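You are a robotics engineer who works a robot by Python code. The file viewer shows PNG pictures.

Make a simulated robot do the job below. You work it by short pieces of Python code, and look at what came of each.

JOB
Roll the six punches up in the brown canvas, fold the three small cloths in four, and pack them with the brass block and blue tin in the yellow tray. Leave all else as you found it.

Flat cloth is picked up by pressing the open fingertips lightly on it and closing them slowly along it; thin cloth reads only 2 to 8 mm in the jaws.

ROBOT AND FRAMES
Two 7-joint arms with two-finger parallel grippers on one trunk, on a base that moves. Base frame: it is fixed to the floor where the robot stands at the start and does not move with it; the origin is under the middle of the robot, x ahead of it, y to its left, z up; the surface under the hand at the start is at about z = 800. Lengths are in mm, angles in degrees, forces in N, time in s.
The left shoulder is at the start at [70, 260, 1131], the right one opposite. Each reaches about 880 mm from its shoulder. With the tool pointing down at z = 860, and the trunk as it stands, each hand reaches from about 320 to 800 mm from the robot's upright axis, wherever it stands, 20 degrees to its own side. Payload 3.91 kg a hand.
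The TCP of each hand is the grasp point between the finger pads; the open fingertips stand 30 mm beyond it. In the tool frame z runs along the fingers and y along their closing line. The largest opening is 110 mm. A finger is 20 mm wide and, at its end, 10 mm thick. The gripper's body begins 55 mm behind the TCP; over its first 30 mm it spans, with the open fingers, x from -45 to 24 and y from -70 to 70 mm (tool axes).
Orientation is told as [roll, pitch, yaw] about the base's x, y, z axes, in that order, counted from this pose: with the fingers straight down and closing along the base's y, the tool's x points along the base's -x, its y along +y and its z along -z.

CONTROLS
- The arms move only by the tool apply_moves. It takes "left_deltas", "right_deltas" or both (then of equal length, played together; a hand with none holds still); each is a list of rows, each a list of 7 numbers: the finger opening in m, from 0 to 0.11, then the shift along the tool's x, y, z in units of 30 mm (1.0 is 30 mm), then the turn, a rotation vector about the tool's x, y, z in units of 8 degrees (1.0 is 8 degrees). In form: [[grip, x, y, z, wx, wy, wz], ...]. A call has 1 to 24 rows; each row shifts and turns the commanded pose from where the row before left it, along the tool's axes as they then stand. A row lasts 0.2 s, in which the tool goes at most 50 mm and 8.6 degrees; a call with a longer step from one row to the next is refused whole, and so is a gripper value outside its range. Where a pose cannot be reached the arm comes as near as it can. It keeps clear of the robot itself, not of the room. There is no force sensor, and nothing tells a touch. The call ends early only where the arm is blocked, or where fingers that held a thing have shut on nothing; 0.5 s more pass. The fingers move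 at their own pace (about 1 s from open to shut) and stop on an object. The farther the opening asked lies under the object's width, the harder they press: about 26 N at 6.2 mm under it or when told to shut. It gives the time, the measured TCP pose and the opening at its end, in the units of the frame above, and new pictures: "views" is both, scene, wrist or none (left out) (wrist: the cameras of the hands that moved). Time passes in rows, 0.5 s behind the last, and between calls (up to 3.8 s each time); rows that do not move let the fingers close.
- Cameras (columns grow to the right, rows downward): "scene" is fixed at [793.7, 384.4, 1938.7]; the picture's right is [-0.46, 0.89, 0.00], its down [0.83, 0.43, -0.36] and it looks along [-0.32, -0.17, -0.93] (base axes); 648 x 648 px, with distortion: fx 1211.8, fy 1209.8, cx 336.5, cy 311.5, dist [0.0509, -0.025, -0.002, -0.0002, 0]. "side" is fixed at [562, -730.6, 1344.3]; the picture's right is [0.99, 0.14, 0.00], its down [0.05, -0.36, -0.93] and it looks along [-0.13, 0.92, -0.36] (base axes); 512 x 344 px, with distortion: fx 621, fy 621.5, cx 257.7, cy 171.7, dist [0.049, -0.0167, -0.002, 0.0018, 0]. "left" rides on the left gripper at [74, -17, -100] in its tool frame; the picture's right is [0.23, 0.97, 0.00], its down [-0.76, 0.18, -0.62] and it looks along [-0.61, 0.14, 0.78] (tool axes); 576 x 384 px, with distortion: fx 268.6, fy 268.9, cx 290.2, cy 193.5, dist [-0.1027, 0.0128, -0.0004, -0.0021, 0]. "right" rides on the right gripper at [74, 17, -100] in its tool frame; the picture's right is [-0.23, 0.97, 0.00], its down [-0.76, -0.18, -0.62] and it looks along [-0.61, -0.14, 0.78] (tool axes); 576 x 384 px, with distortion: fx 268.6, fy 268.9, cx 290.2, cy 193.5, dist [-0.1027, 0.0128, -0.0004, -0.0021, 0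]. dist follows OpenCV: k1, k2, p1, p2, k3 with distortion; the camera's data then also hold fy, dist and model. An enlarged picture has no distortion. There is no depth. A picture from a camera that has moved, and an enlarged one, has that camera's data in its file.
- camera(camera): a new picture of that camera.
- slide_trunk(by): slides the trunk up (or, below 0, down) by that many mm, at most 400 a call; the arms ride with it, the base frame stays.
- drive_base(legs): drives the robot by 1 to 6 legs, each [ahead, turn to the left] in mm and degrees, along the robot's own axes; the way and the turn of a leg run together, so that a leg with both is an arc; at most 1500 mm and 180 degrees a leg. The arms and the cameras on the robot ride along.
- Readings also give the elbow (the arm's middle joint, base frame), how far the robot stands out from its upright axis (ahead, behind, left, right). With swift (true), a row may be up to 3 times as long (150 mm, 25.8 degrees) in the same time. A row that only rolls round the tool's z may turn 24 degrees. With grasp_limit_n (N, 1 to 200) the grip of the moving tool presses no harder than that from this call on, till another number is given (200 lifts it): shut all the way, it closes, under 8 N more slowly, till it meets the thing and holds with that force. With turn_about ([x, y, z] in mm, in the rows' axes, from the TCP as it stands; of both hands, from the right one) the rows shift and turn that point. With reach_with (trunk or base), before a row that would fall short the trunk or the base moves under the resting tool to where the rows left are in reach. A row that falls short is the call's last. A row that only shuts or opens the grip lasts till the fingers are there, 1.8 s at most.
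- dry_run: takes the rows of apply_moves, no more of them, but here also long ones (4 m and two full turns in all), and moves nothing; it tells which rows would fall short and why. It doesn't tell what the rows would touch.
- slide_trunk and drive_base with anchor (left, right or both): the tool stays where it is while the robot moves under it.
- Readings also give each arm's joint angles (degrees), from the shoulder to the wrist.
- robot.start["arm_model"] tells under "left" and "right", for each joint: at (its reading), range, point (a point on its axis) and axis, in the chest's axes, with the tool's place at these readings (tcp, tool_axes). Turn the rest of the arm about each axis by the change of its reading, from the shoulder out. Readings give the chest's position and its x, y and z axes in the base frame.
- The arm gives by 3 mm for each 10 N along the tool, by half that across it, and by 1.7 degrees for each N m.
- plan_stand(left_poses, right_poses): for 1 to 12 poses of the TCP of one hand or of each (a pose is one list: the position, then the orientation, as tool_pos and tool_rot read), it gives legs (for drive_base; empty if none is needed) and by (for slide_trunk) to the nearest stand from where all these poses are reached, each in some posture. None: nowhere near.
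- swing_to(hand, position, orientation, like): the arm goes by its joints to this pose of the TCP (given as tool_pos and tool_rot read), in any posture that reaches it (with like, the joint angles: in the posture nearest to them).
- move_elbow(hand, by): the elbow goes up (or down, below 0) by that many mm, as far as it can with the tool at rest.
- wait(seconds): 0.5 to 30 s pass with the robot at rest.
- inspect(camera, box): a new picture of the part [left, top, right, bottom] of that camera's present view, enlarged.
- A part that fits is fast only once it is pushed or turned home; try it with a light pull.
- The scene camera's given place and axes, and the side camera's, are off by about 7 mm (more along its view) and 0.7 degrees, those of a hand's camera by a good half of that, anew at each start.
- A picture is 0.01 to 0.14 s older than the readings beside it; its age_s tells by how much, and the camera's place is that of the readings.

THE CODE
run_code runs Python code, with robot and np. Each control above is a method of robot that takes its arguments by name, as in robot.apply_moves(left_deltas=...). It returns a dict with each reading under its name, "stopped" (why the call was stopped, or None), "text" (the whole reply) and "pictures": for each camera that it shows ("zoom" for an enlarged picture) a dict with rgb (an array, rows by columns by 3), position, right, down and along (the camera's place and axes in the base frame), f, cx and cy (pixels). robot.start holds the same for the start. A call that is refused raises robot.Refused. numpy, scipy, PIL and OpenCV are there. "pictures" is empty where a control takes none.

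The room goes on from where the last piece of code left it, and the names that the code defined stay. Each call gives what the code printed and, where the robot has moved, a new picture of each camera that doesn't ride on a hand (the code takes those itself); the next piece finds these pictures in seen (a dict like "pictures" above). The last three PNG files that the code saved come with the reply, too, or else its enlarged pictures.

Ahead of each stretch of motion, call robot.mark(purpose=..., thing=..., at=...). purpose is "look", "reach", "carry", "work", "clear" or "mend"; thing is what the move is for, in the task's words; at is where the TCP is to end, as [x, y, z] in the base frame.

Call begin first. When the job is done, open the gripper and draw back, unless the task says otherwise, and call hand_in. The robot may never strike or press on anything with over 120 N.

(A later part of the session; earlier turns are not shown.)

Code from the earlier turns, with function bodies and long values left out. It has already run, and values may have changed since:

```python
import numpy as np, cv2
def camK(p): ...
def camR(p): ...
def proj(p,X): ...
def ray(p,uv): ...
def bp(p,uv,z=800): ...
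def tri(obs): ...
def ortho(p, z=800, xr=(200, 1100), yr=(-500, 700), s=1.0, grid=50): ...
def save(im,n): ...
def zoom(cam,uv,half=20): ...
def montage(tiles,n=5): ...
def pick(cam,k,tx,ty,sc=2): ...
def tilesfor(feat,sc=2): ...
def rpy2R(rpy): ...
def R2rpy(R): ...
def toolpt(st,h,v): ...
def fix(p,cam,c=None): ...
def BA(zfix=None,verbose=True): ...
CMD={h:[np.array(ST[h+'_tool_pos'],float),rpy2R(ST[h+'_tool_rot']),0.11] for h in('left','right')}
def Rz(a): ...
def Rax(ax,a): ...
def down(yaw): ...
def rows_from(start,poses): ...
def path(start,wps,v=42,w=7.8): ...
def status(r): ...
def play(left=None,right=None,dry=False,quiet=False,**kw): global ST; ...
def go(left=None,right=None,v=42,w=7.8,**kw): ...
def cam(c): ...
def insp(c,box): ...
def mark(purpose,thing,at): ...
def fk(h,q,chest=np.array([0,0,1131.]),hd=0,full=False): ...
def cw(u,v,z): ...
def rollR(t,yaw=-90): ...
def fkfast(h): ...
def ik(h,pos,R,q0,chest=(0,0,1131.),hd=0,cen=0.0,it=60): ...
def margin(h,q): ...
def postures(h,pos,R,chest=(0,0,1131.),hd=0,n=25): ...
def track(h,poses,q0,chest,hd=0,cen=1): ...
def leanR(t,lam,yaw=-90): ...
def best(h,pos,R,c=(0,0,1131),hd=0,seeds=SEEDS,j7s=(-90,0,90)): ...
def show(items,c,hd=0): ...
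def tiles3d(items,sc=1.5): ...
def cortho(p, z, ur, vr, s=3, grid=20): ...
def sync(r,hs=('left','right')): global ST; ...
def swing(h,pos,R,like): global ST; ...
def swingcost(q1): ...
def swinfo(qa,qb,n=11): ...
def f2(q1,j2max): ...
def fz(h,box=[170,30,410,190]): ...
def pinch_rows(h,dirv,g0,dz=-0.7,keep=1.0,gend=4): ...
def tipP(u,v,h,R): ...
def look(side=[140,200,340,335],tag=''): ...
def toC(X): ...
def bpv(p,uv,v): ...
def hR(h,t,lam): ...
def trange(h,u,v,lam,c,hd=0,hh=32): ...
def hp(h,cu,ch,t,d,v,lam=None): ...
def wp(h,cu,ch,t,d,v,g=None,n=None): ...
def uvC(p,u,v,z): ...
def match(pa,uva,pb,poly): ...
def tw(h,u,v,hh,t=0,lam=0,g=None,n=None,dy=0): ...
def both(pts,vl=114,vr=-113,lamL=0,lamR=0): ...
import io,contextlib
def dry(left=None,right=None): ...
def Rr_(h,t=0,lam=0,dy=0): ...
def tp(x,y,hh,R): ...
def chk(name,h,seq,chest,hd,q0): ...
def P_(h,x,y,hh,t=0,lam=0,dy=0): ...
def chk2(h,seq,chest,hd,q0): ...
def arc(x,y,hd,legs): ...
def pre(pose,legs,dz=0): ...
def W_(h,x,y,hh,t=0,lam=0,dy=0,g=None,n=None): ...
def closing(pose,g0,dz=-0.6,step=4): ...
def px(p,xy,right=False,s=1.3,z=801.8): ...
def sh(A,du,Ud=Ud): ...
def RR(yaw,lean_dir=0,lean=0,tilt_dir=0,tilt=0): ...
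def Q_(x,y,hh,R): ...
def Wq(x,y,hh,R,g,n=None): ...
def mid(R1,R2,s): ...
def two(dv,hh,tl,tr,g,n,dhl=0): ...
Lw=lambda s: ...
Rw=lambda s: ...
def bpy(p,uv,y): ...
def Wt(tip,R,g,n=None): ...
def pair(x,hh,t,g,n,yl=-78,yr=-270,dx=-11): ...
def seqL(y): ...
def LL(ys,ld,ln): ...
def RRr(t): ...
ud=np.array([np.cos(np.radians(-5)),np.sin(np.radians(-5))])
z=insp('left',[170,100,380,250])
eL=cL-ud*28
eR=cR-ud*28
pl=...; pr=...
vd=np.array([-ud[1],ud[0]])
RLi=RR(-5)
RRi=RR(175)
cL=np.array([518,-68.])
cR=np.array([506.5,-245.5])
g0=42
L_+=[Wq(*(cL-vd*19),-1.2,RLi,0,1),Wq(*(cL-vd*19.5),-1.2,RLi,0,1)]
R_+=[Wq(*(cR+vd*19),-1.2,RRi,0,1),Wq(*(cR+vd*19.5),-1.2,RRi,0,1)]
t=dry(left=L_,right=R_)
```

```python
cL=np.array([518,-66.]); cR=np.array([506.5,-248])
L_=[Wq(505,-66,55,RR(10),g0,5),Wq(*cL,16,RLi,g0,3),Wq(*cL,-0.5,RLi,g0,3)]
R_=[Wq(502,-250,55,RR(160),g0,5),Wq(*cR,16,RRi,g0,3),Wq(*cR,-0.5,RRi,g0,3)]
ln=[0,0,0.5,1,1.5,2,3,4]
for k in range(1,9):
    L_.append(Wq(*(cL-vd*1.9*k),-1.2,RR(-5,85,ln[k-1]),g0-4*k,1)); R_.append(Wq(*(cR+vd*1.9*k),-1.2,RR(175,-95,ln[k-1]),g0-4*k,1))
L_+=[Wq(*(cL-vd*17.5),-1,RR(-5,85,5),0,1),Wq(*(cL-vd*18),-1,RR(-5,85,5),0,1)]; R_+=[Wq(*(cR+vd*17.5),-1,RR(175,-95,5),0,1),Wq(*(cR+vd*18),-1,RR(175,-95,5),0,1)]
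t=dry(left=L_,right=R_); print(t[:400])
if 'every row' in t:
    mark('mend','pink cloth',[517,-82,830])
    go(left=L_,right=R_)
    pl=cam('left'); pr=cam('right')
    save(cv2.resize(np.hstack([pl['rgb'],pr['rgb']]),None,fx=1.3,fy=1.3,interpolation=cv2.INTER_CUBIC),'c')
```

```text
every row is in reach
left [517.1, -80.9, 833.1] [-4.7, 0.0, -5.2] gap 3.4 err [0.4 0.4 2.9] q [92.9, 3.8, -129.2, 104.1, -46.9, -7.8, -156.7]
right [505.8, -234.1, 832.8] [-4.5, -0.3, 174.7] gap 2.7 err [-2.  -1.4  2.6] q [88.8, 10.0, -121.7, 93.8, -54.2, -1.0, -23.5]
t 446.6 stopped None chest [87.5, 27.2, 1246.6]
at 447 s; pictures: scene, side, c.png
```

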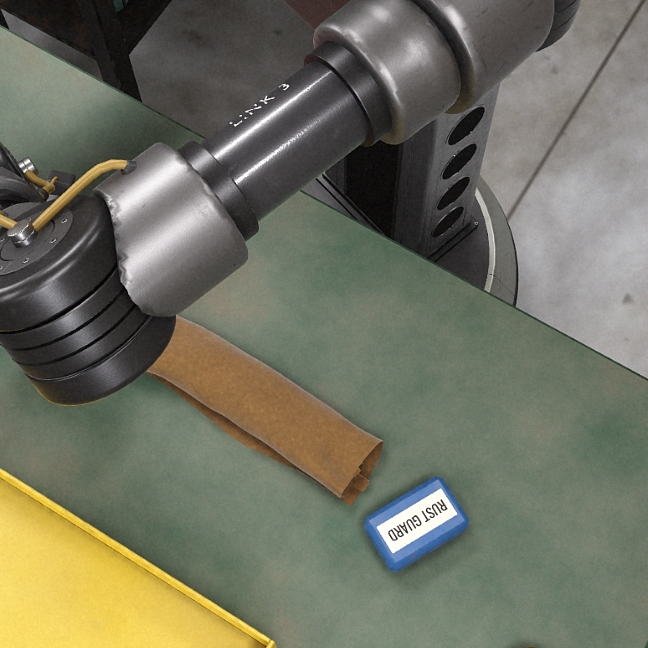

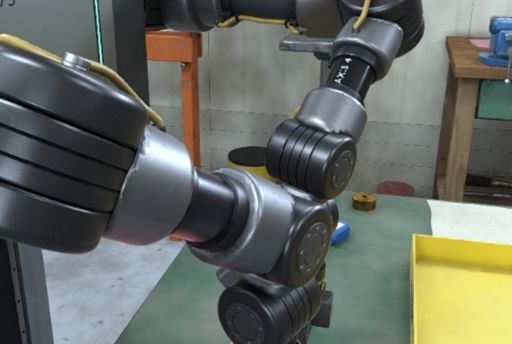

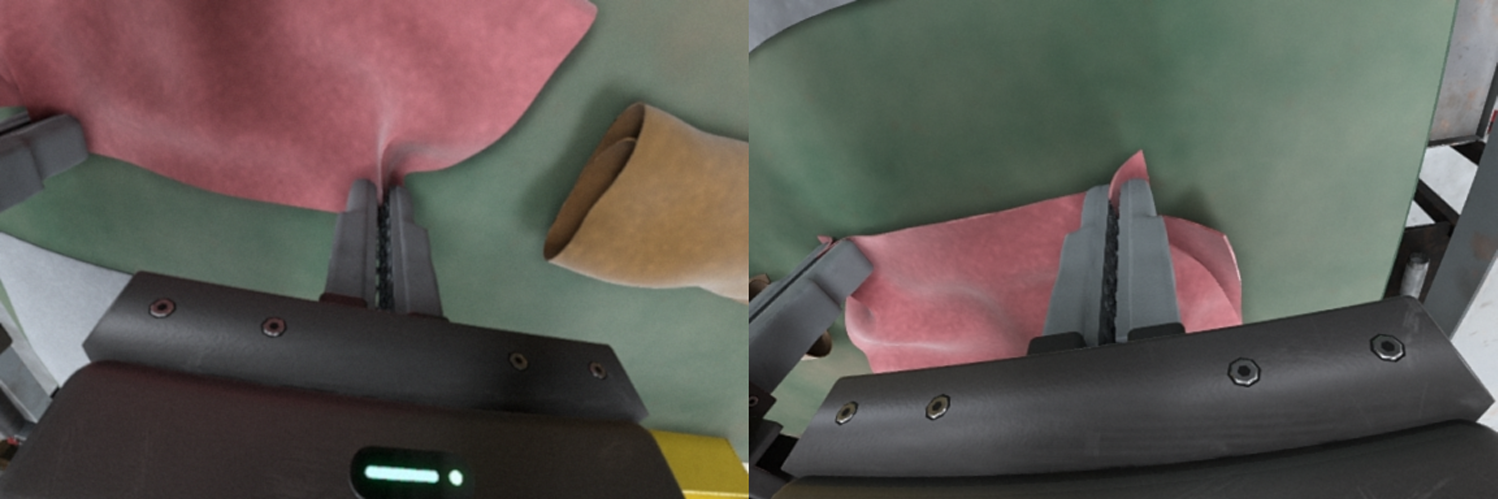

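```python
pLt=cL-vd*18; pRt=cR+vd*18
L_=[Wq(*(pLt-ud*4),20,RR(-5,85,5),0,2),Wq(*(pLt-ud*30),58,RR(-5,85,5,175,8),0,3)]
R_=[Wq(*(pRt-ud*4),20,RR(175,-95,5),0,2),Wq(*(pRt-ud*30),58,RR(175,-95,5,175,8),0,3)]
t=dry(left=L_,right=R_); print(t[:400])
if 'every row' in t:
    mark('mend','pink cloth',[483,-79,889])
    go(left=L_,right=R_)
    pl=cam('left'); pr=cam('right')
    save(cv2.resize(np.hstack([pl['rgb'],pr['rgb']]),None,fx=1.3,fy=1.3,interpolation=cv2.INTER_CUBIC),'c')
    z=insp('right',[20,40,420,300]); save(cv2.resize(z['rgb'],None,fx=2,fy=2,interpolation=cv2.INTER_CUBIC),'a')
```

```text
every row is in reach
left [483.8, -79.5, 888.1] [-4.8, -8.2, -5.2] gap 2.7 err [ 1.2 -1.2 -0.8] q [99.7, -1.5, -126.2, 117.8, -54.8, -16.5, -139.6]
right [472.5, -230.3, 888.5] [-5.0, 7.7, 174.6] gap 2.4 err [-1.3 -0.6 -0.4] q [94.7, 15.0, -119.6, 113.3, -55.4, -13.2, -12.6]
t 448.4 stopped None chest [89.3, 26.6, 1249.4]
at 449 s; pictures: scene, side, c.png, a.png
```

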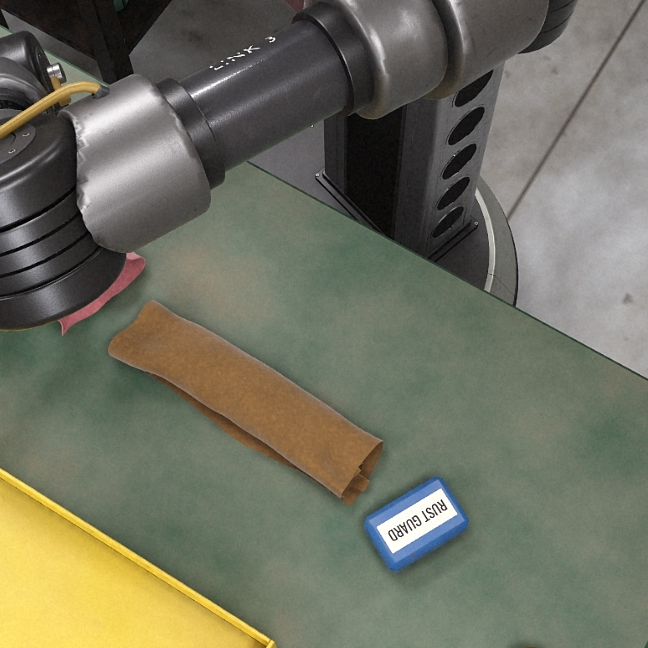

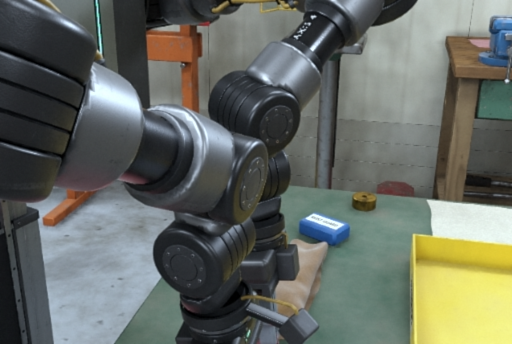

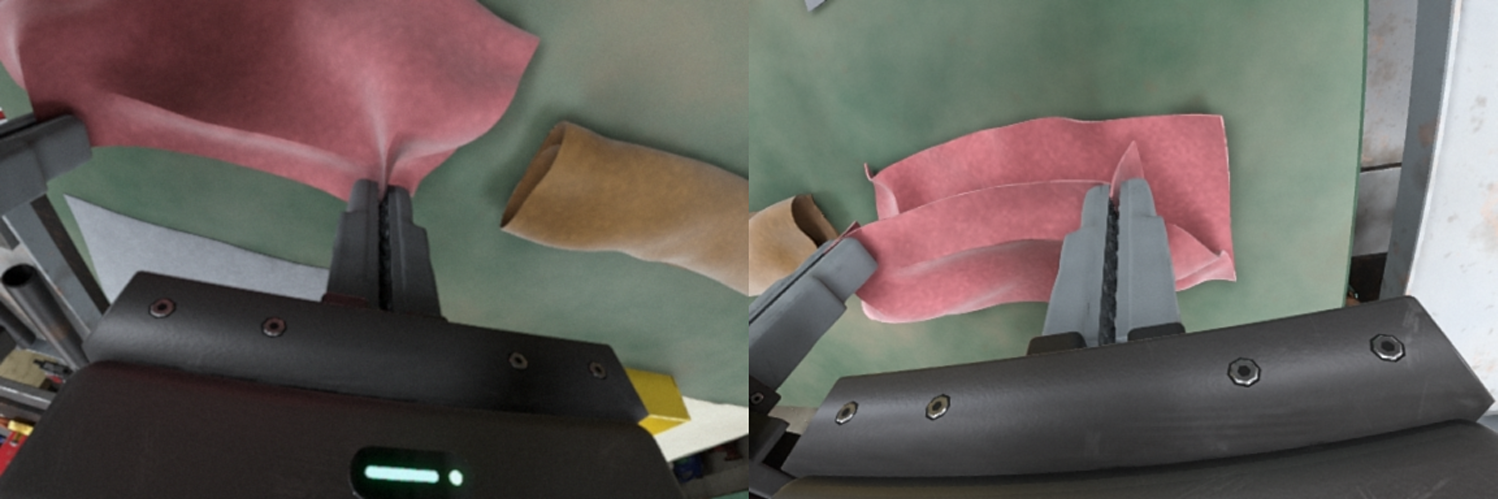

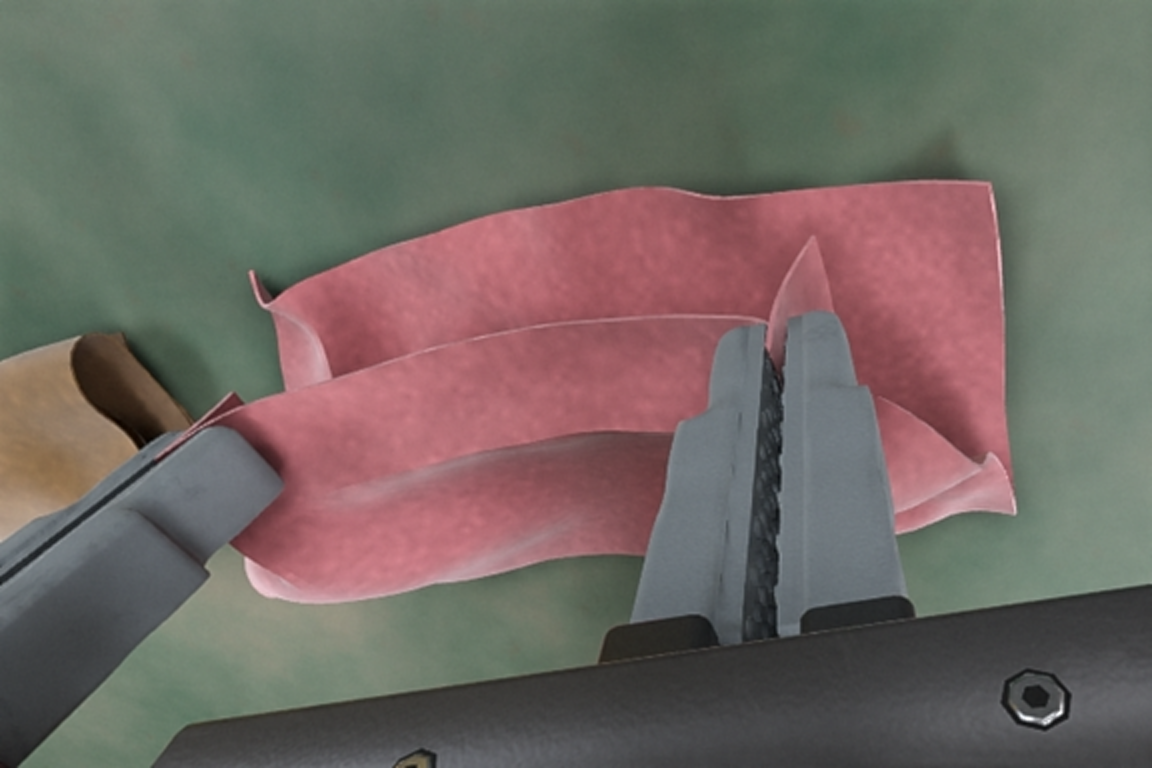

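```python
print([px(pr,q,True,z=803) for q in[(1223,115),(1150,117),(1085,122),(1045,118),(980,130),(920,150),(877,176)]])
ps=cam('scene'); print(tri([(ps,(63,334)),(pr,(866/1.3-576,163/1.3))]))
L_=[Wq(*(pLt-ud*70),84,RR(-5,85,5,175,14),0,2),Wq(*(pLt-ud*108),88,RR(-5,85,5,175,16),0,3)]
R_=[Wq(*(pRt-ud*70),88,RR(175,-95,5,175,14),0,2),Wq(*(pRt-ud*108),92,RR(175,-95,5,175,16),0,3)]
t=dry(left=L_,right=R_); print(t[:400])
if 'every row' in t:
    mark('mend','pink cloth',[400,-72,918])
    go(left=L_,right=R_)
    pl=cam('left'); pr=cam('right')
    save(cv2.resize(np.hstack([pl['rgb'],pr['rgb']]),None,fx=1.3,fy=1.3,interpolation=cv2.INTER_CUBIC),'c')
    z=insp('right',[40,10,420,260]); save(cv2.resize(z['rgb'],None,fx=2,fy=2,interpolation=cv2.INTER_CUBIC),'a')
```

```text
[array([ 485.3, -277.6]), array([ 494.3, -242. ]), array([ 501.6, -208.5]), array([ 509.9, -188.4]), array([ 515.6, -149.4]), array([ 517.4, -105.8]), array([512.7, -64.4])]
(array([522.60774763, -61.68137548, 802.45835229]), [np.float64(0.1), np.float64(0.1)])
every row is in reach
left [402.0, -71.9, 917.1] [-4.8, -15.9, -4.9] gap 2.7 err [ 1.1 -0.7 -0.9] q [102.6, -17.6, -120.9, 131.7, -69.3, -22.3, -107.5]
right [390.0, -222.9, 922.4] [-5.1, 15.9, 174.6] gap 2.4 err [-2.  -0.4  0.4] q [98.5, 14.4, -121.0, 138.2, -61.7, -31.7, 9.9]
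t 450.3 stopped None chest [88.8, 26.2, 1246.8]
at 450 s; pictures: scene, side, c.png, a.png
```

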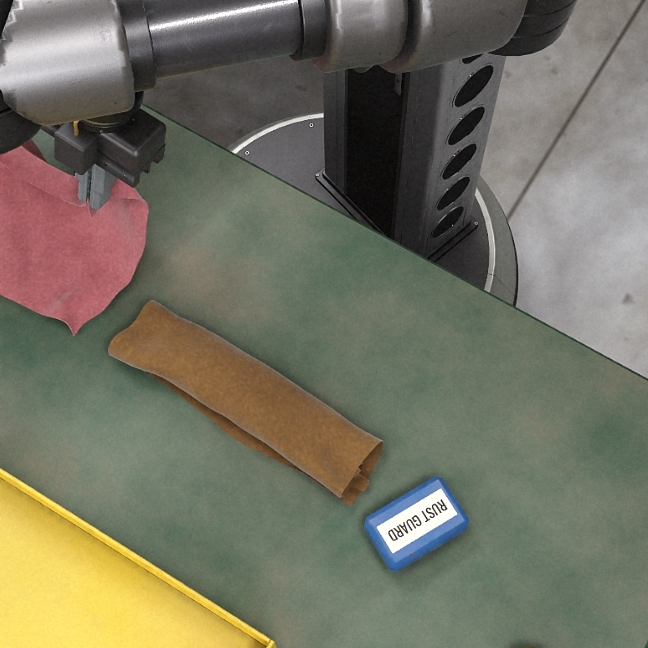

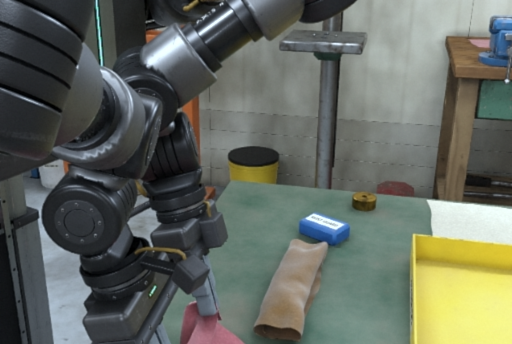

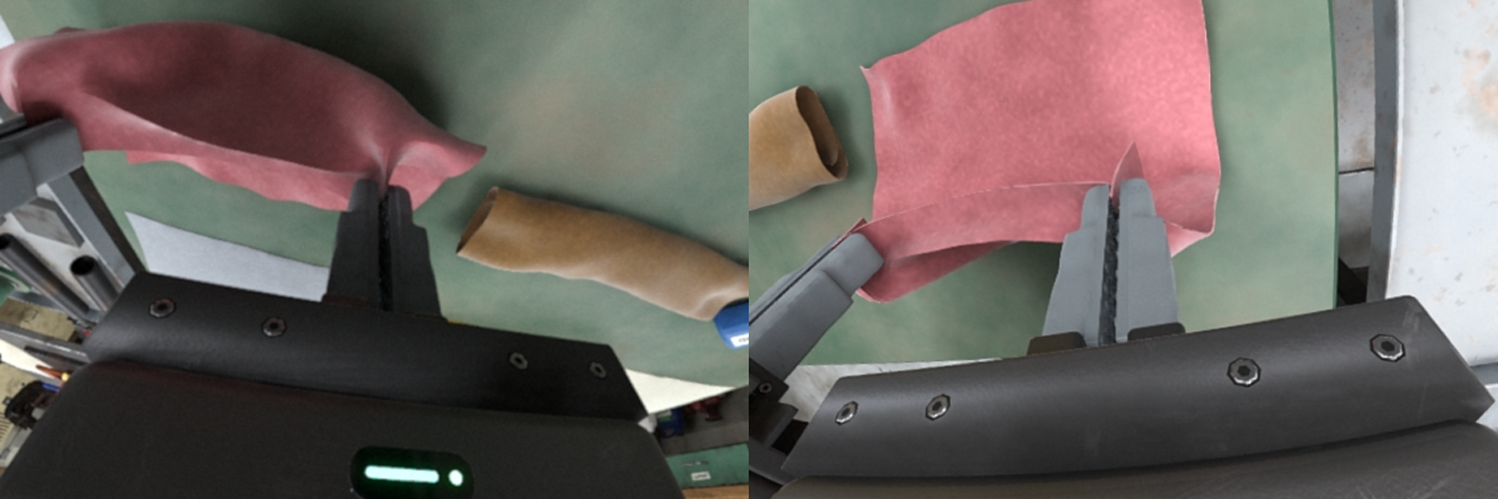

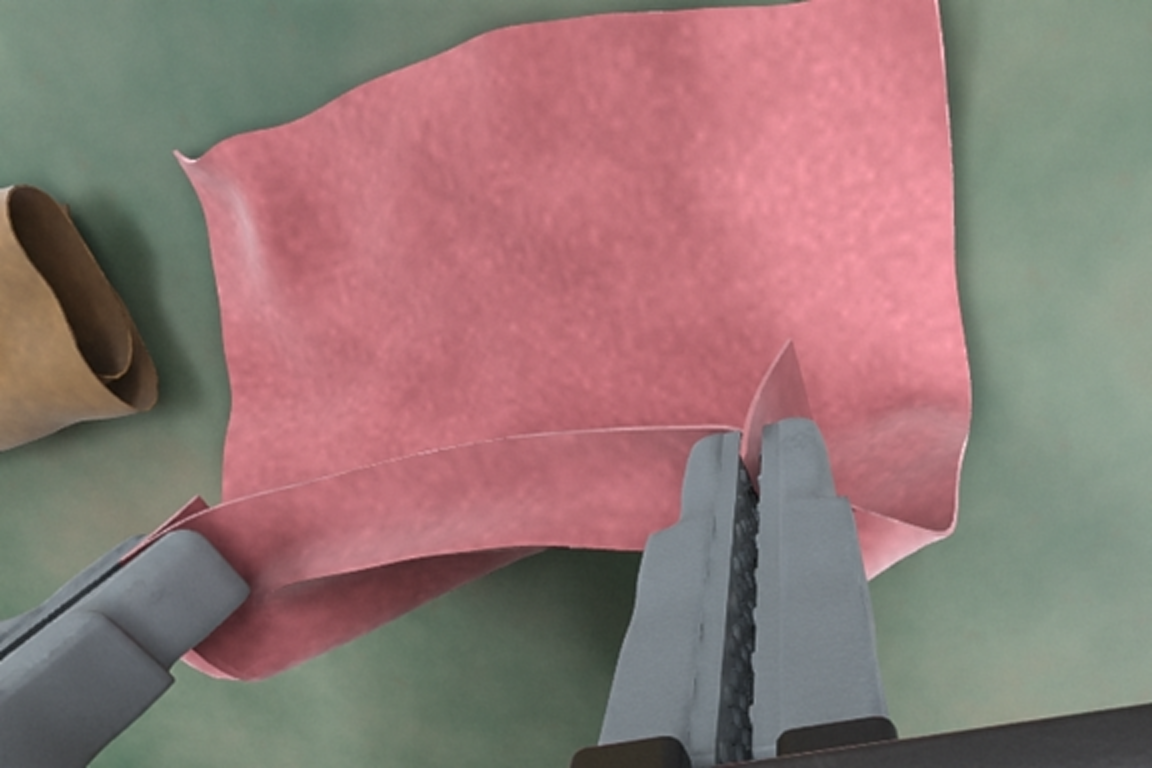

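```python
eL=pLt-ud*14-vd*6; eR=pRt-ud*24-vd*6
L_=[Wq(*(eL-ud*50),76,RR(-5,85,5,175,10),0,2),Wq(*(eL-ud*12),36,RR(-5,85,5,175,3),0,2),Wq(*eL,2.5,RR(-5,85,5),0,4)]
R_=[Wq(*(eR-ud*50),78,RR(175,-95,5,175,10),0,2),Wq(*(eR-ud*12),36,RR(175,-95,5,175,3),0,2),Wq(*eR,2.5,RR(175,-95,5),0,4)]
t=dry(left=L_,right=R_); print(t[:400])
if 'every row' in t:
    mark('work','pink cloth',[502,-86,834])
    go(left=L_,right=R_)
    pl=cam('left'); pr=cam('right')
    save(cv2.resize(np.hstack([pl['rgb'],pr['rgb']]),None,fx=1.3,fy=1.3,interpolation=cv2.INTER_CUBIC),'c')
```

```text
every row is in reach
left [503.8, -86.7, 833.7] [-4.9, -0.2, -5.0] gap 2.7 err [ 1.6 -0.6  0. ] q [90.0, 4.2, -124.4, 104.8, -52.0, -10.5, -155.8]
right [481.1, -237.3, 833.5] [-5.0, 0.1, 174.7] gap 2.4 err [-2.3 -0.7 -0.2] q [88.6, 12.8, -121.6, 100.1, -54.0, -5.0, -21.2]
t 452.5 stopped None chest [88.9, 26.6, 1248.4]
at 453 s; pictures: scene, side, c.png
```

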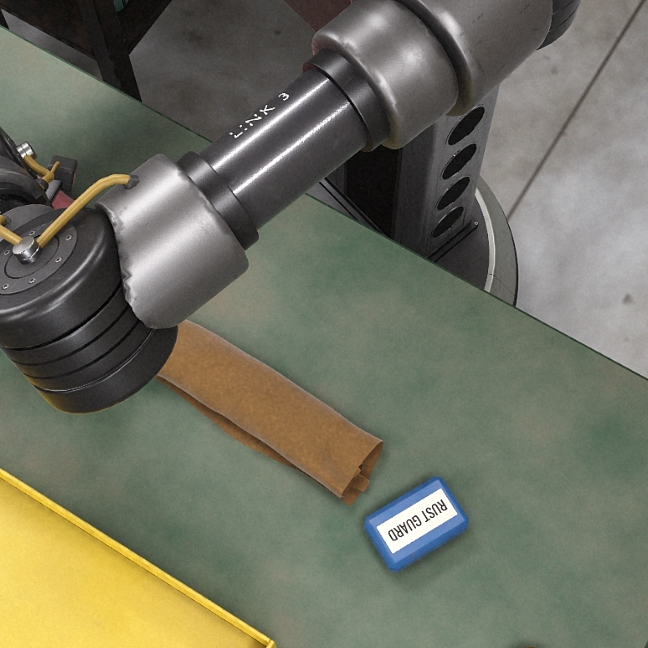

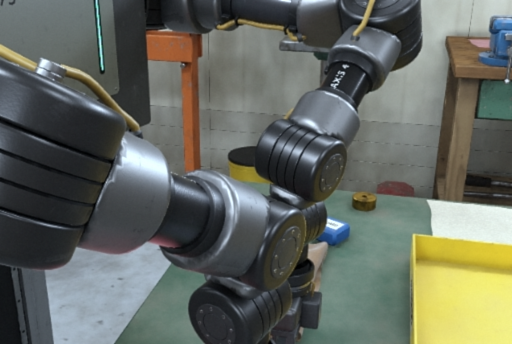

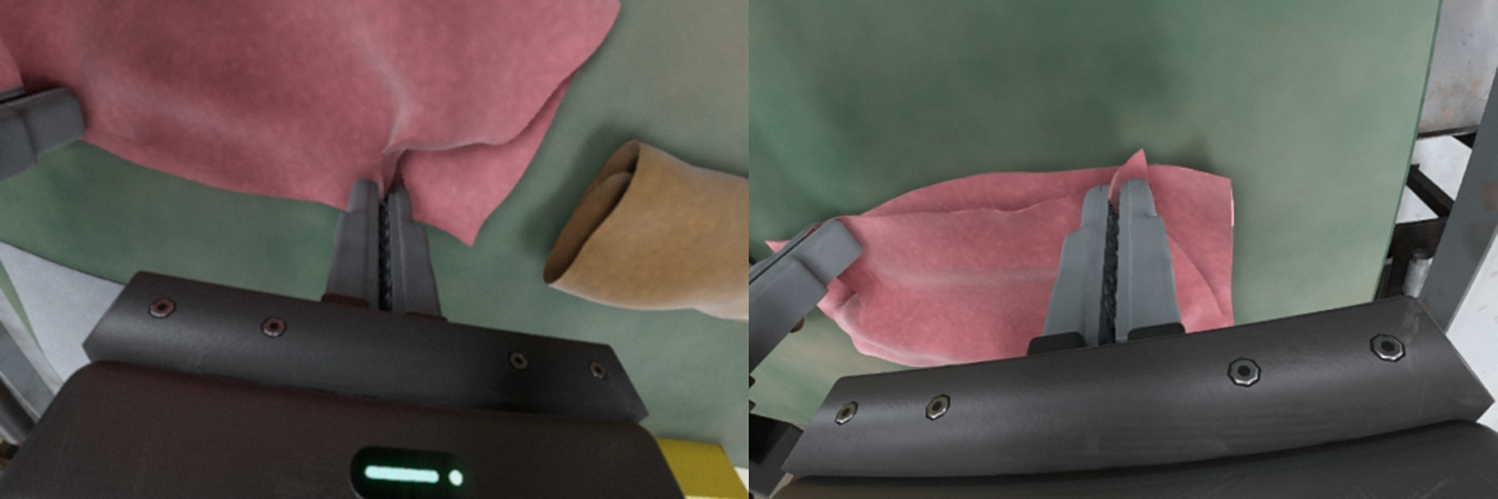

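```python
L_=[];R_=[]
eL2=eL+ud*3; eR2=eR+ud*3
for k,(g,l) in enumerate([(8,4),(16,2),(24,1),(32,0),(40,0),(44,0)]):
    L_.append(Wq(*(eL2+vd*g/2),1.0,RR(-5,85,l),g,1)); R_.append(Wq(*(eR2-vd*g/2),1.0,RR(175,-95,l),g,1))
fL=eL2+vd*22; fR=eR2-vd*22
L_+=[Wq(*fL,1.0,RR(-5),44,2),Wq(*(fL+vd*3),25,RR(-5),46,2),Wq(fL[0]-30,fL[1]-5,80,RR(-5,175,6),50,3)]
R_+=[Wq(*fR,1.0,RR(175),44,2),Wq(*(fR-vd*3),25,RR(175),46,2),Wq(fR[0]+5,fR[1]+5,80,RR(175,-5,6),42,3)]
t=dry(left=L_,right=R_); print(t[:400])
if 'every row' in t:
    mark('clear','pink cloth',[475,-74,911])
    go(left=L_,right=R_)
    pl=cam('left'); pr=cam('right')
    save(cv2.resize(np.hstack([pl['rgb'],pr['rgb']]),None,fx=1.3,fy=1.3,interpolation=cv2.INTER_CUBIC),'c')
    save(np.hstack([ortho(p,z=805,xr=(350,570),yr=(-320,0),s=2.2,grid=20) for p in (pl,pr)]),'a')
```

```text
every row is in reach
left [474.4, -72.7, 910.1] [0.0, -6.0, -5.1] gap 49.0 err [ 0.7 -0.9 -1. ] q [99.9, -1.0, -120.1, 118.3, -62.6, -9.3, -137.5]
right [490.5, -252.2, 911.1] [-0.1, -6.3, 174.7] gap 41.8 err [-2.3 -0.8 -0. ] q [98.0, 10.3, -119.5, 99.0, -63.2, 9.6, -19.2]
t 455.8 stopped None chest [88.7, 26.3, 1249.5]
at 456 s; pictures: scene, side, c.png, a.png
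```

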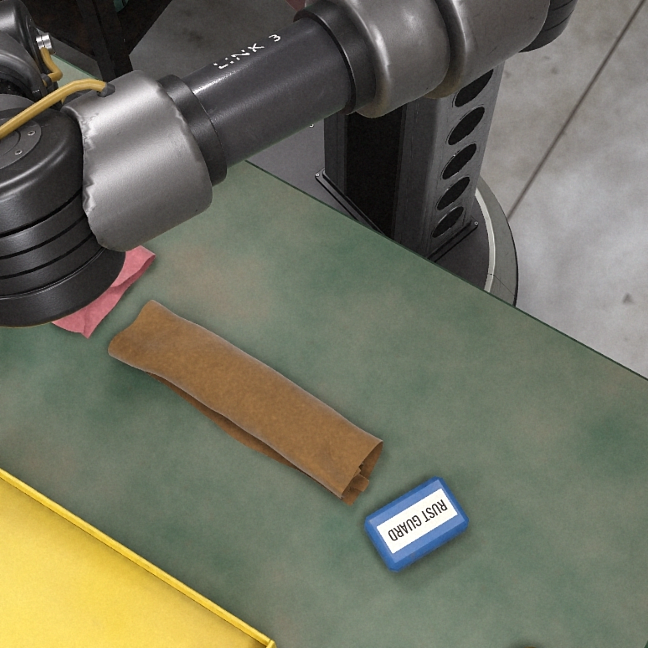

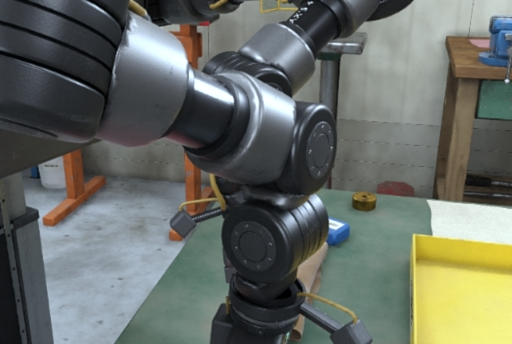

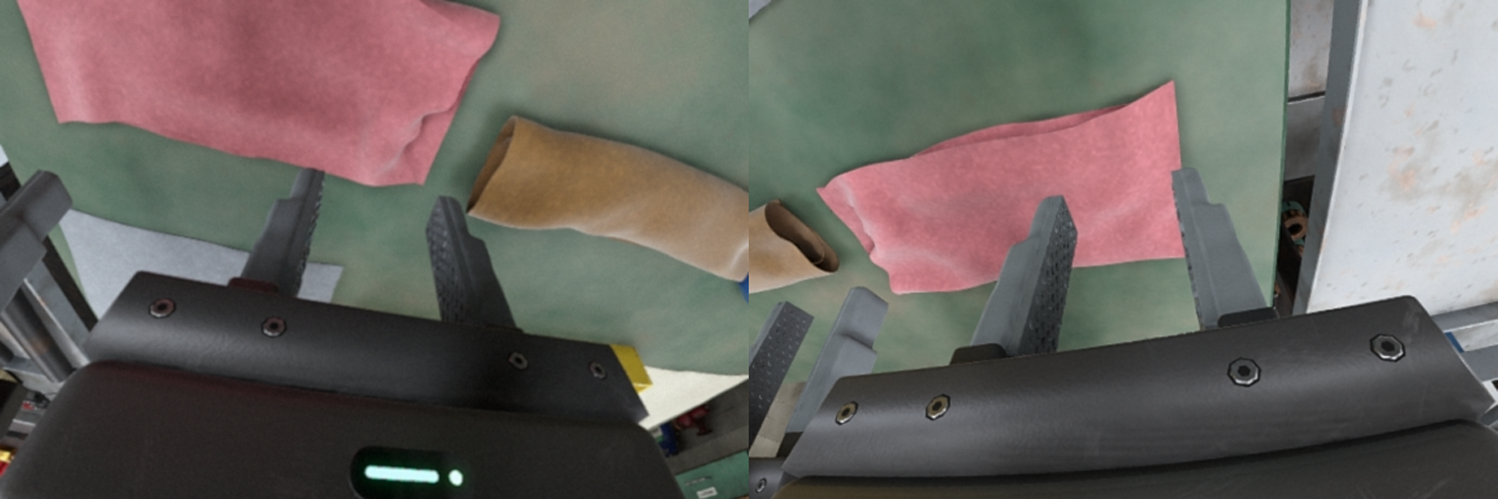

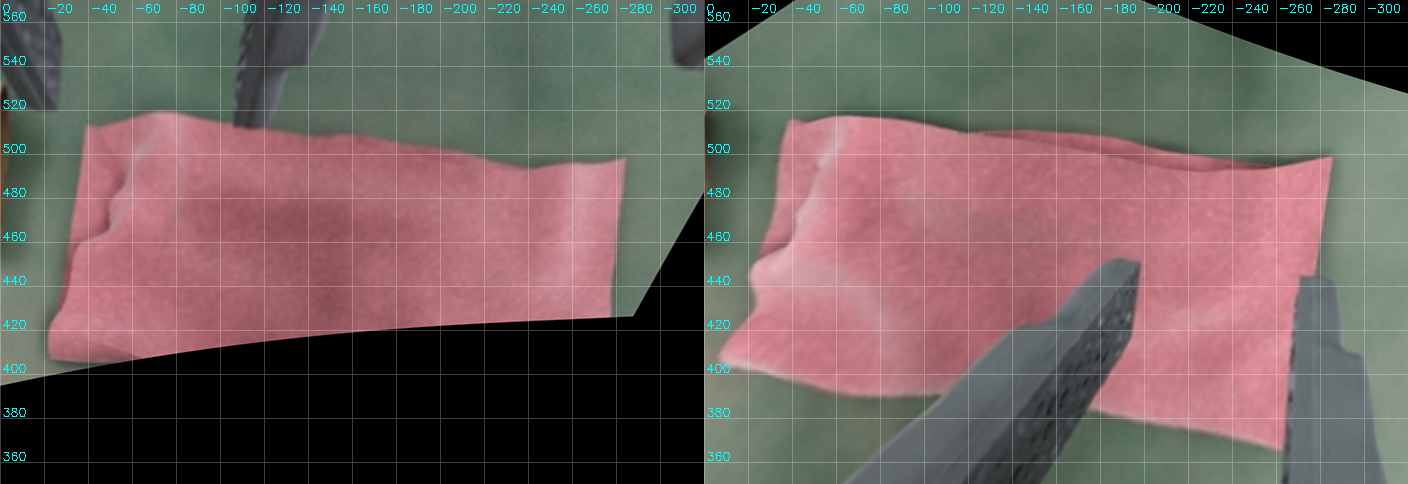

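```python
az=-6.0
u2=np.array([np.cos(np.radians(az)),np.sin(np.radians(az))]); v2=np.array([-u2[1],u2[0]])
sp=np.array([389,-147.5]); oe=np.array([507,-160.5])
RLs=RR(az,az+180,15); RRs=RR(az+180,az,18)
cL=sp+u2*14
pin=Wq(*cL,3.2,RLs,48,3)
L_=[Wq(*(cL+[18,25]),50,RR(az,az+180,12),48,3),Wq(*cL,20,RLs,48,2),pin]
R_=[Wq(*(oe-u2*5+[0,-30]),70,RR(175,az,14),42,3),Wq(*(oe-u2*18),52,RRs,42,4)]
print(pin[0],pin[0]+30*RLs[:,2])
t=dry(left=L_,right=R_); print(t[:400])
```

```text
[ 395.20127032 -148.15177977  833.47777479] [ 402.92330654 -148.96339849  804.5       ]
every row is in reach
at 456 s; pictures: scene, side
```

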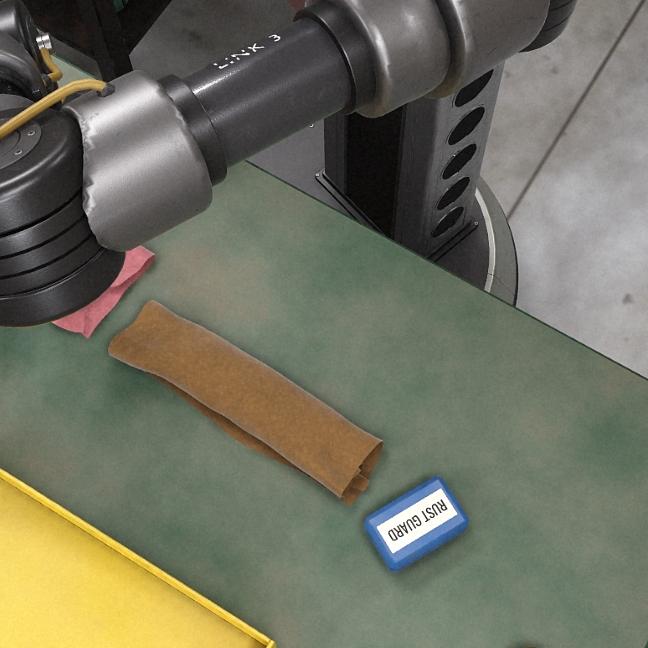

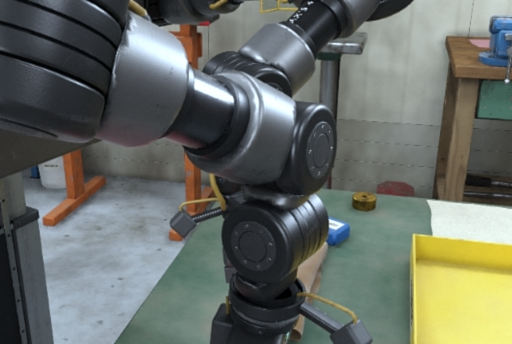

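```python
L_=[Wq(430,-84,70,RR(az,az+180,12),48,2),Wq(408,-130,45,RLs,48,2),Wq(*cL,26,RLs,48,2)]
R_=[Wq(508,-243,78,RR(175,az,14),42,2),Wq(503,-195,66,RRs,42,2),Wq(*(oe-u2*16),55,RRs,42,2)]
t=dry(left=L_,right=R_); print(t[:400])
if 'every row' in t:
    mark('reach','pink cloth',[395,-148,833])
    go(left=L_,right=R_)
    pl=cam('left'); pr=cam('right')
    save(cv2.resize(np.hstack([pl['rgb'],pr['rgb']]),None,fx=1.3,fy=1.3,interpolation=cv2.INTER_CUBIC),'c')
    save(np.hstack([ortho(p,z=807,xr=(350,570),yr=(-320,0),s=2.2,grid=20) for p in (pl,pr)]),'a')
```

```text
every row is in reach
left [395.8, -149.3, 855.7] [0.1, -14.9, -5.8] gap 49.0 err [ 0.6 -1.1 -0.6] q [91.5, -23.0, -121.0, 106.3, -71.5, -15.8, -124.5]
right [498.2, -160.9, 884.6] [0.2, -18.2, 173.7] gap 41.8 err [-2.1 -1.1 -0.2] q [92.7, -5.4, -118.6, 81.0, -68.2, 24.1, -19.9]
t 457.6 stopped None chest [88.7, 26.3, 1243.8]
at 458 s; pictures: scene, side, c.png, a.png
```

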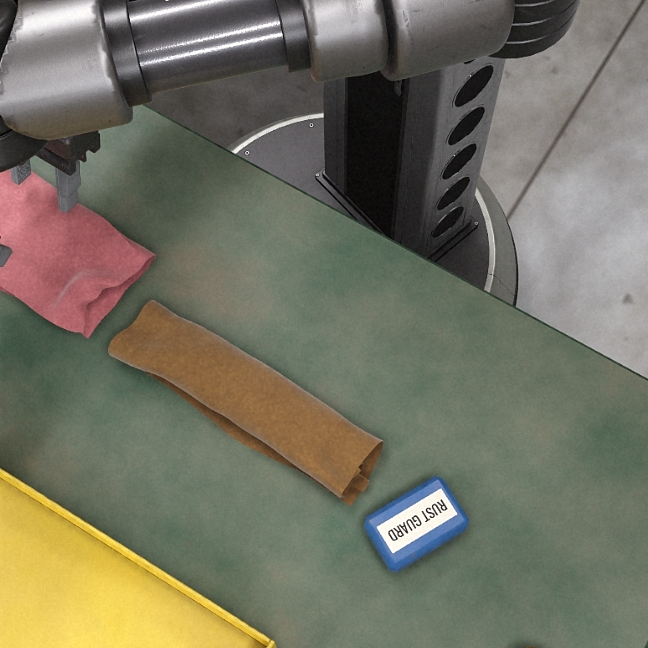

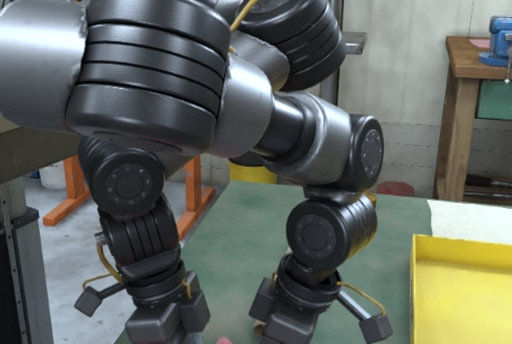

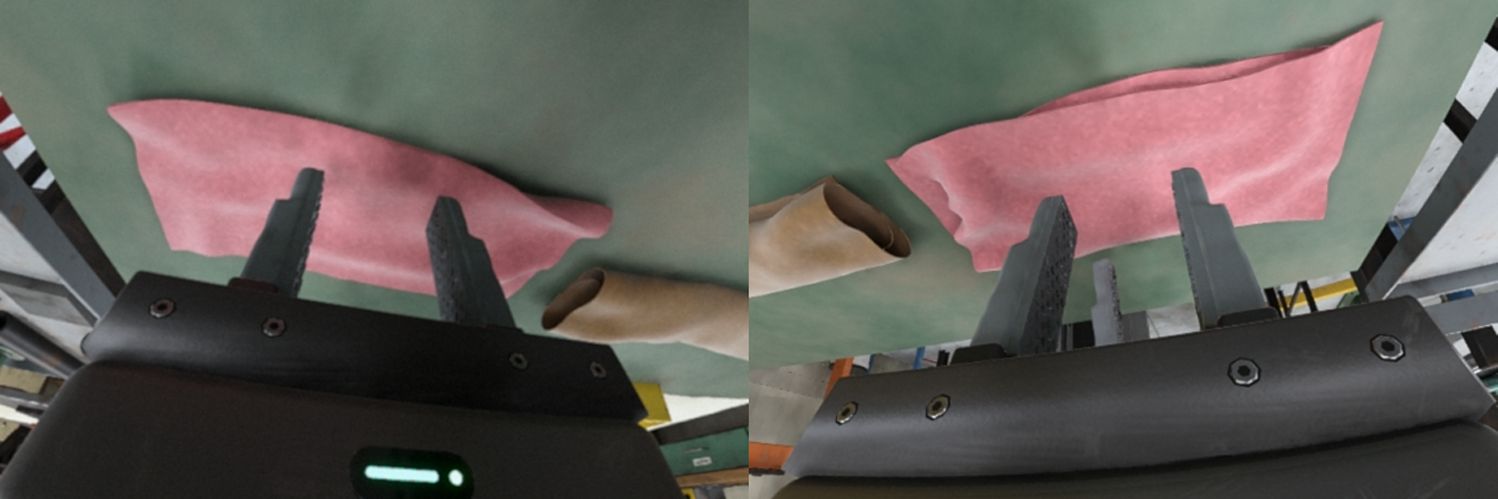

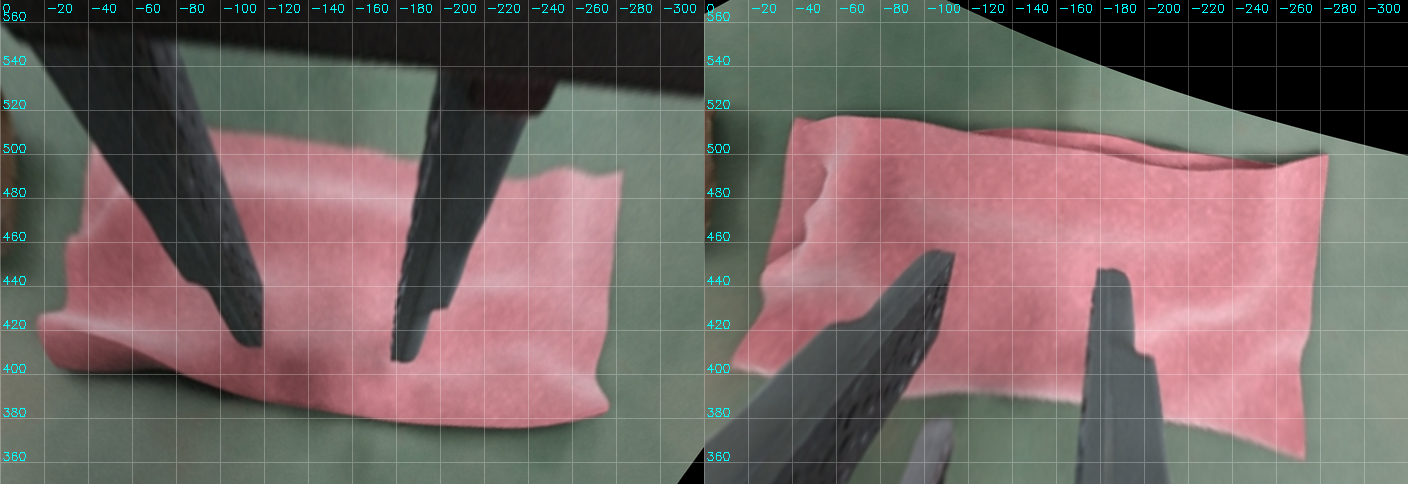

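```python
cL=np.array([397.5,-149.5])
pin=Wq(*cL,3.0,RLs,48,3)
rows=path(CMD['left'],[pin])+closing(pin,48)
rows+=path(rows[-1],[Wq(*cL,14,RLs,0,2)])
with contextlib.redirect_stdout(io.StringIO()): t=play(left=rows,dry=True)['text']
print(t[:300])
if 'every row' in t:
    mark('work','pink cloth',pin[0].round().tolist())
    play(left=rows)
    pl=cam('left'); pr=cam('right')
    save(cv2.resize(np.hstack([pl['rgb'],pr['rgb']]),None,fx=1.3,fy=1.3,interpolation=cv2.INTER_CUBIC),'c')
```

```text
every row is in reach
left [390.6, -150.1, 843.3] [0.0, -15.0, -5.7] gap 2.4 err [ 0.8 -1.4 -1. ] q [87.9, -23.3, -121.5, 104.2, -72.9, -18.1, -125.2]
right [498.4, -161.0, 884.8] [0.2, -18.2, 173.7] gap 41.8 err [-1.9 -1.2 -0. ] q [92.3, -5.4, -118.9, 80.6, -68.0, 23.9, -20.1]
t 467.8 stopped None chest [88.8, 26.5, 1247.6]
at 468 s; pictures: scene, side, c.png
```

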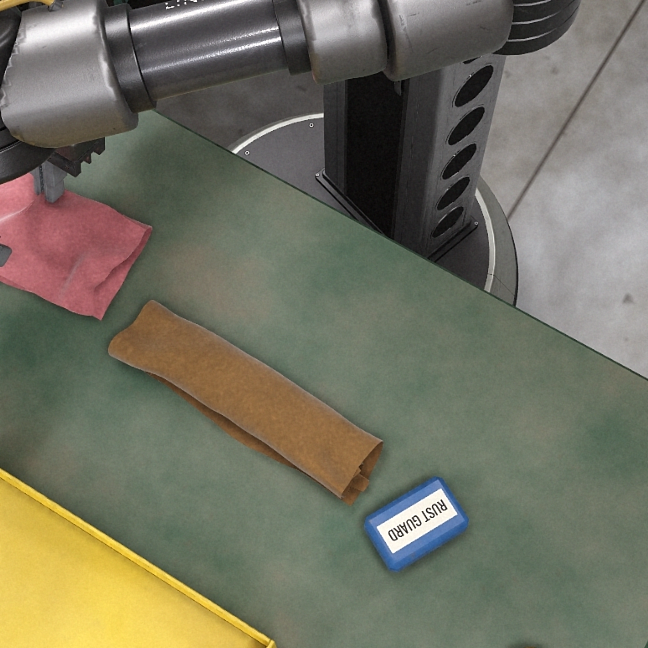

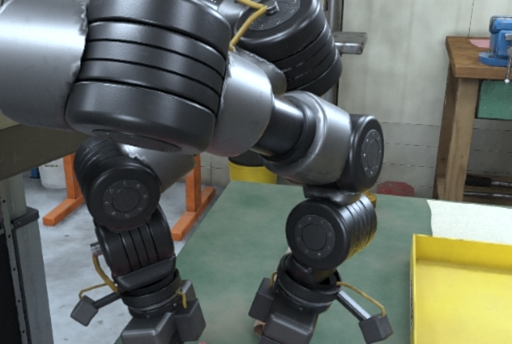

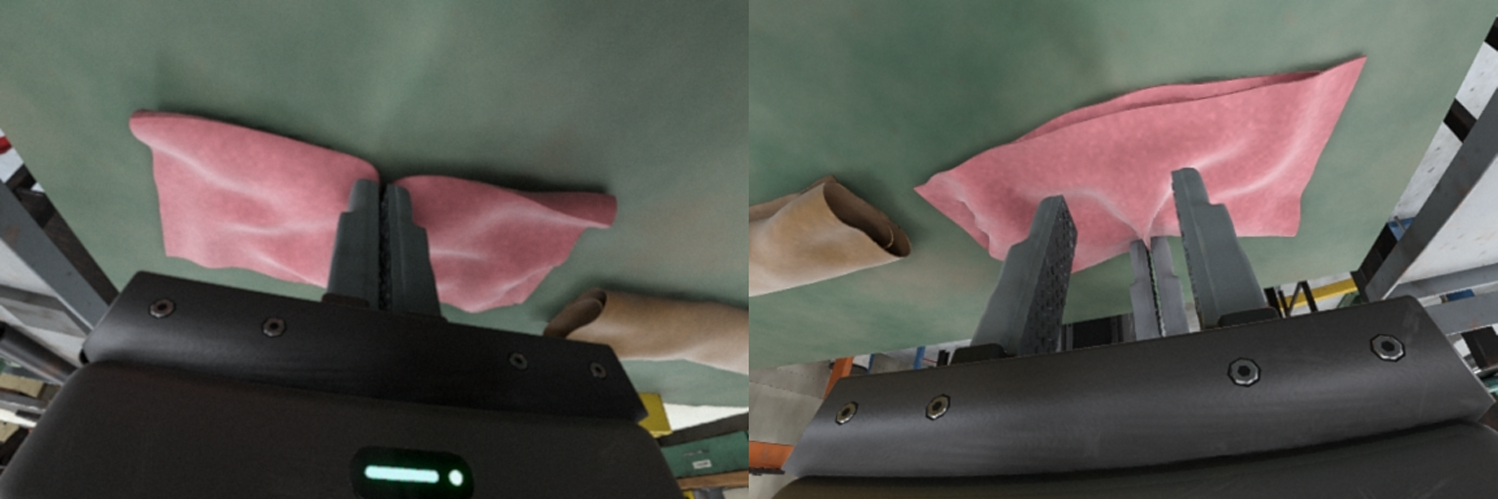

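```python
z=insp('right',[110,20,490,220]); save(cv2.resize(z['rgb'],None,fx=2,fy=2,interpolation=cv2.INTER_CUBIC),'b')
ps=cam('scene')
save(np.hstack([ortho(p,z=804,xr=(350,540),yr=(-300,-20),s=2.6,grid=20) for p in (ps,pr)]),'a')
```

```text
at 468 s; pictures: b.png, a.png
```

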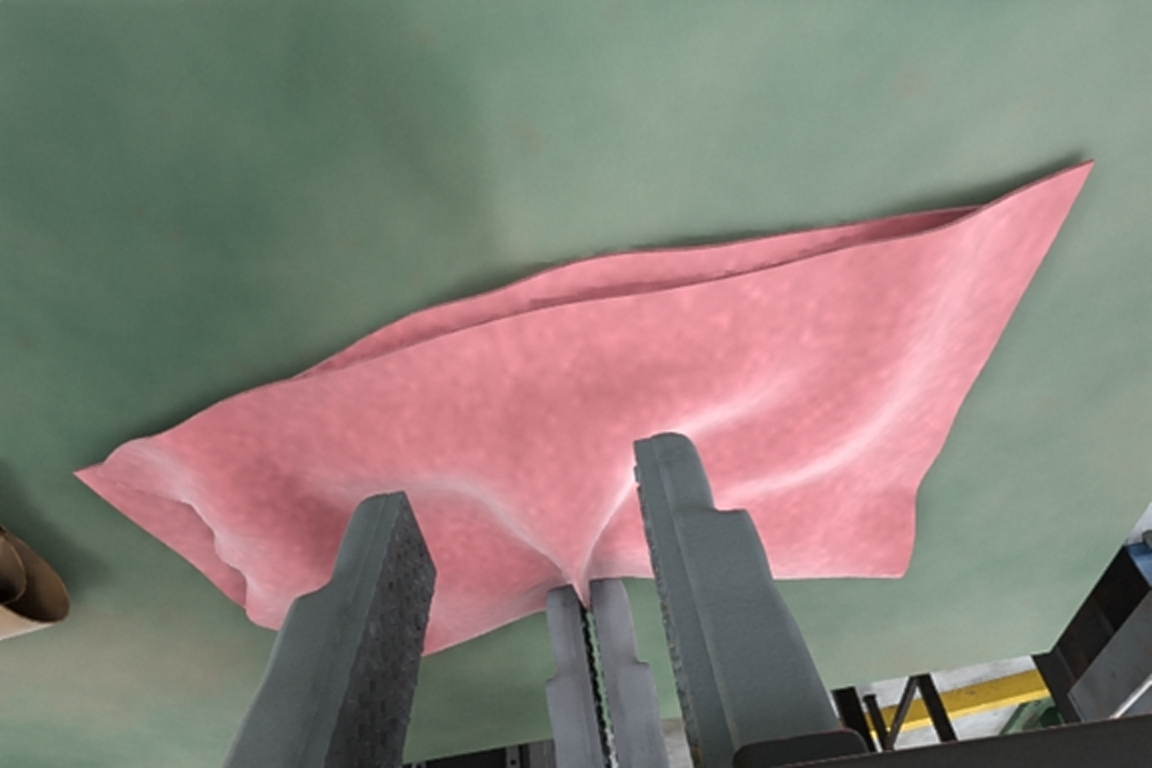

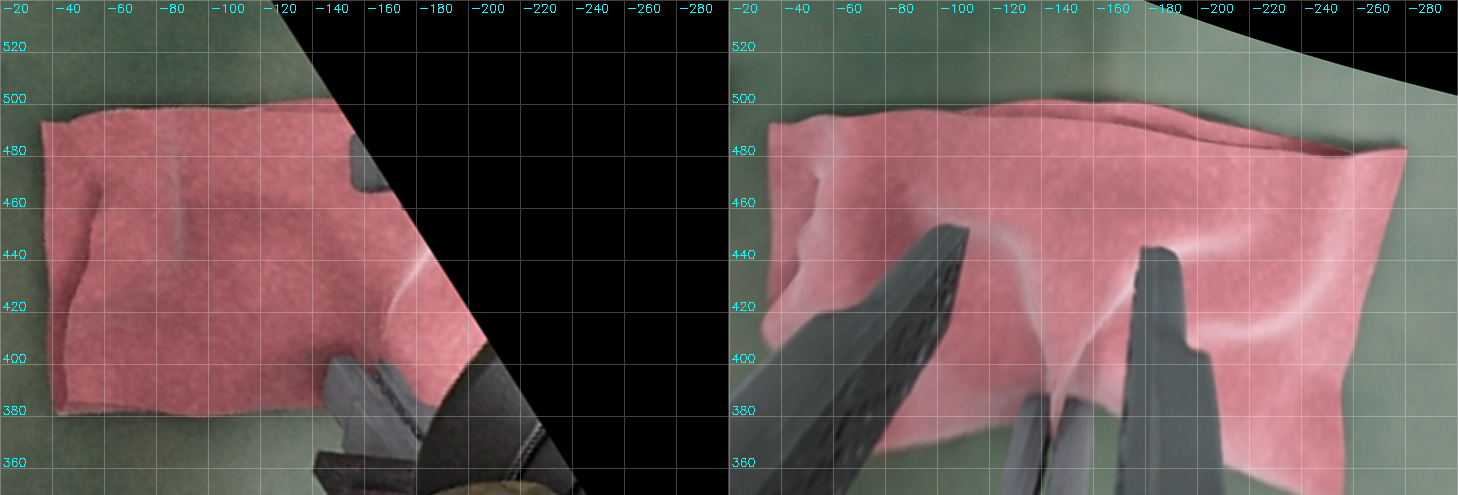

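```python
RRs=RR(177,-3,18)
cR=np.array([489.5,-157.5])
pinR=Wq(*cR,2.0,RRs,47,3)
rows=path(CMD['right'],[Wq(*cR,18,RRs,47,3),pinR])+closing(pinR,47)
lrows=path(CMD['left'],[Wq(*cL,7,RLs,0,6)])
with contextlib.redirect_stdout(io.StringIO()): t=play(left=lrows,right=rows,dry=True)['text']
print(t[:300])
if 'every row' in t:
    mark('work','pink cloth',pinR[0].round().tolist())
    play(left=lrows,right=rows)
    pl=cam('left'); pr=cam('right')
    save(cv2.resize(np.hstack([pl['rgb'],pr['rgb']]),None,fx=1.3,fy=1.3,interpolation=cv2.INTER_CUBIC),'c')
    z=insp('right',[200,70,380,220]); save(cv2.resize(z['rgb'],None,fx=1.6,fy=1.6,interpolation=cv2.INTER_CUBIC),'b')
```

```text
every row is in reach
left [390.5, -149.9, 837.1] [0.0, -15.1, -5.7] gap 2.4 err [ 0.7 -1.2 -0.2] q [87.1, -23.4, -122.2, 103.5, -72.5, -18.6, -125.7]
right [496.8, -158.4, 833.6] [0.0, -17.8, 176.8] gap 4.1 err [-2.  -0.4  2.4] q [87.0, -7.9, -122.9, 75.2, -65.3, 21.3, -25.1]
t 477.7 stopped None chest [88.3, 26.5, 1247.6]
at 478 s; pictures: scene, side, c.png, b.png
```

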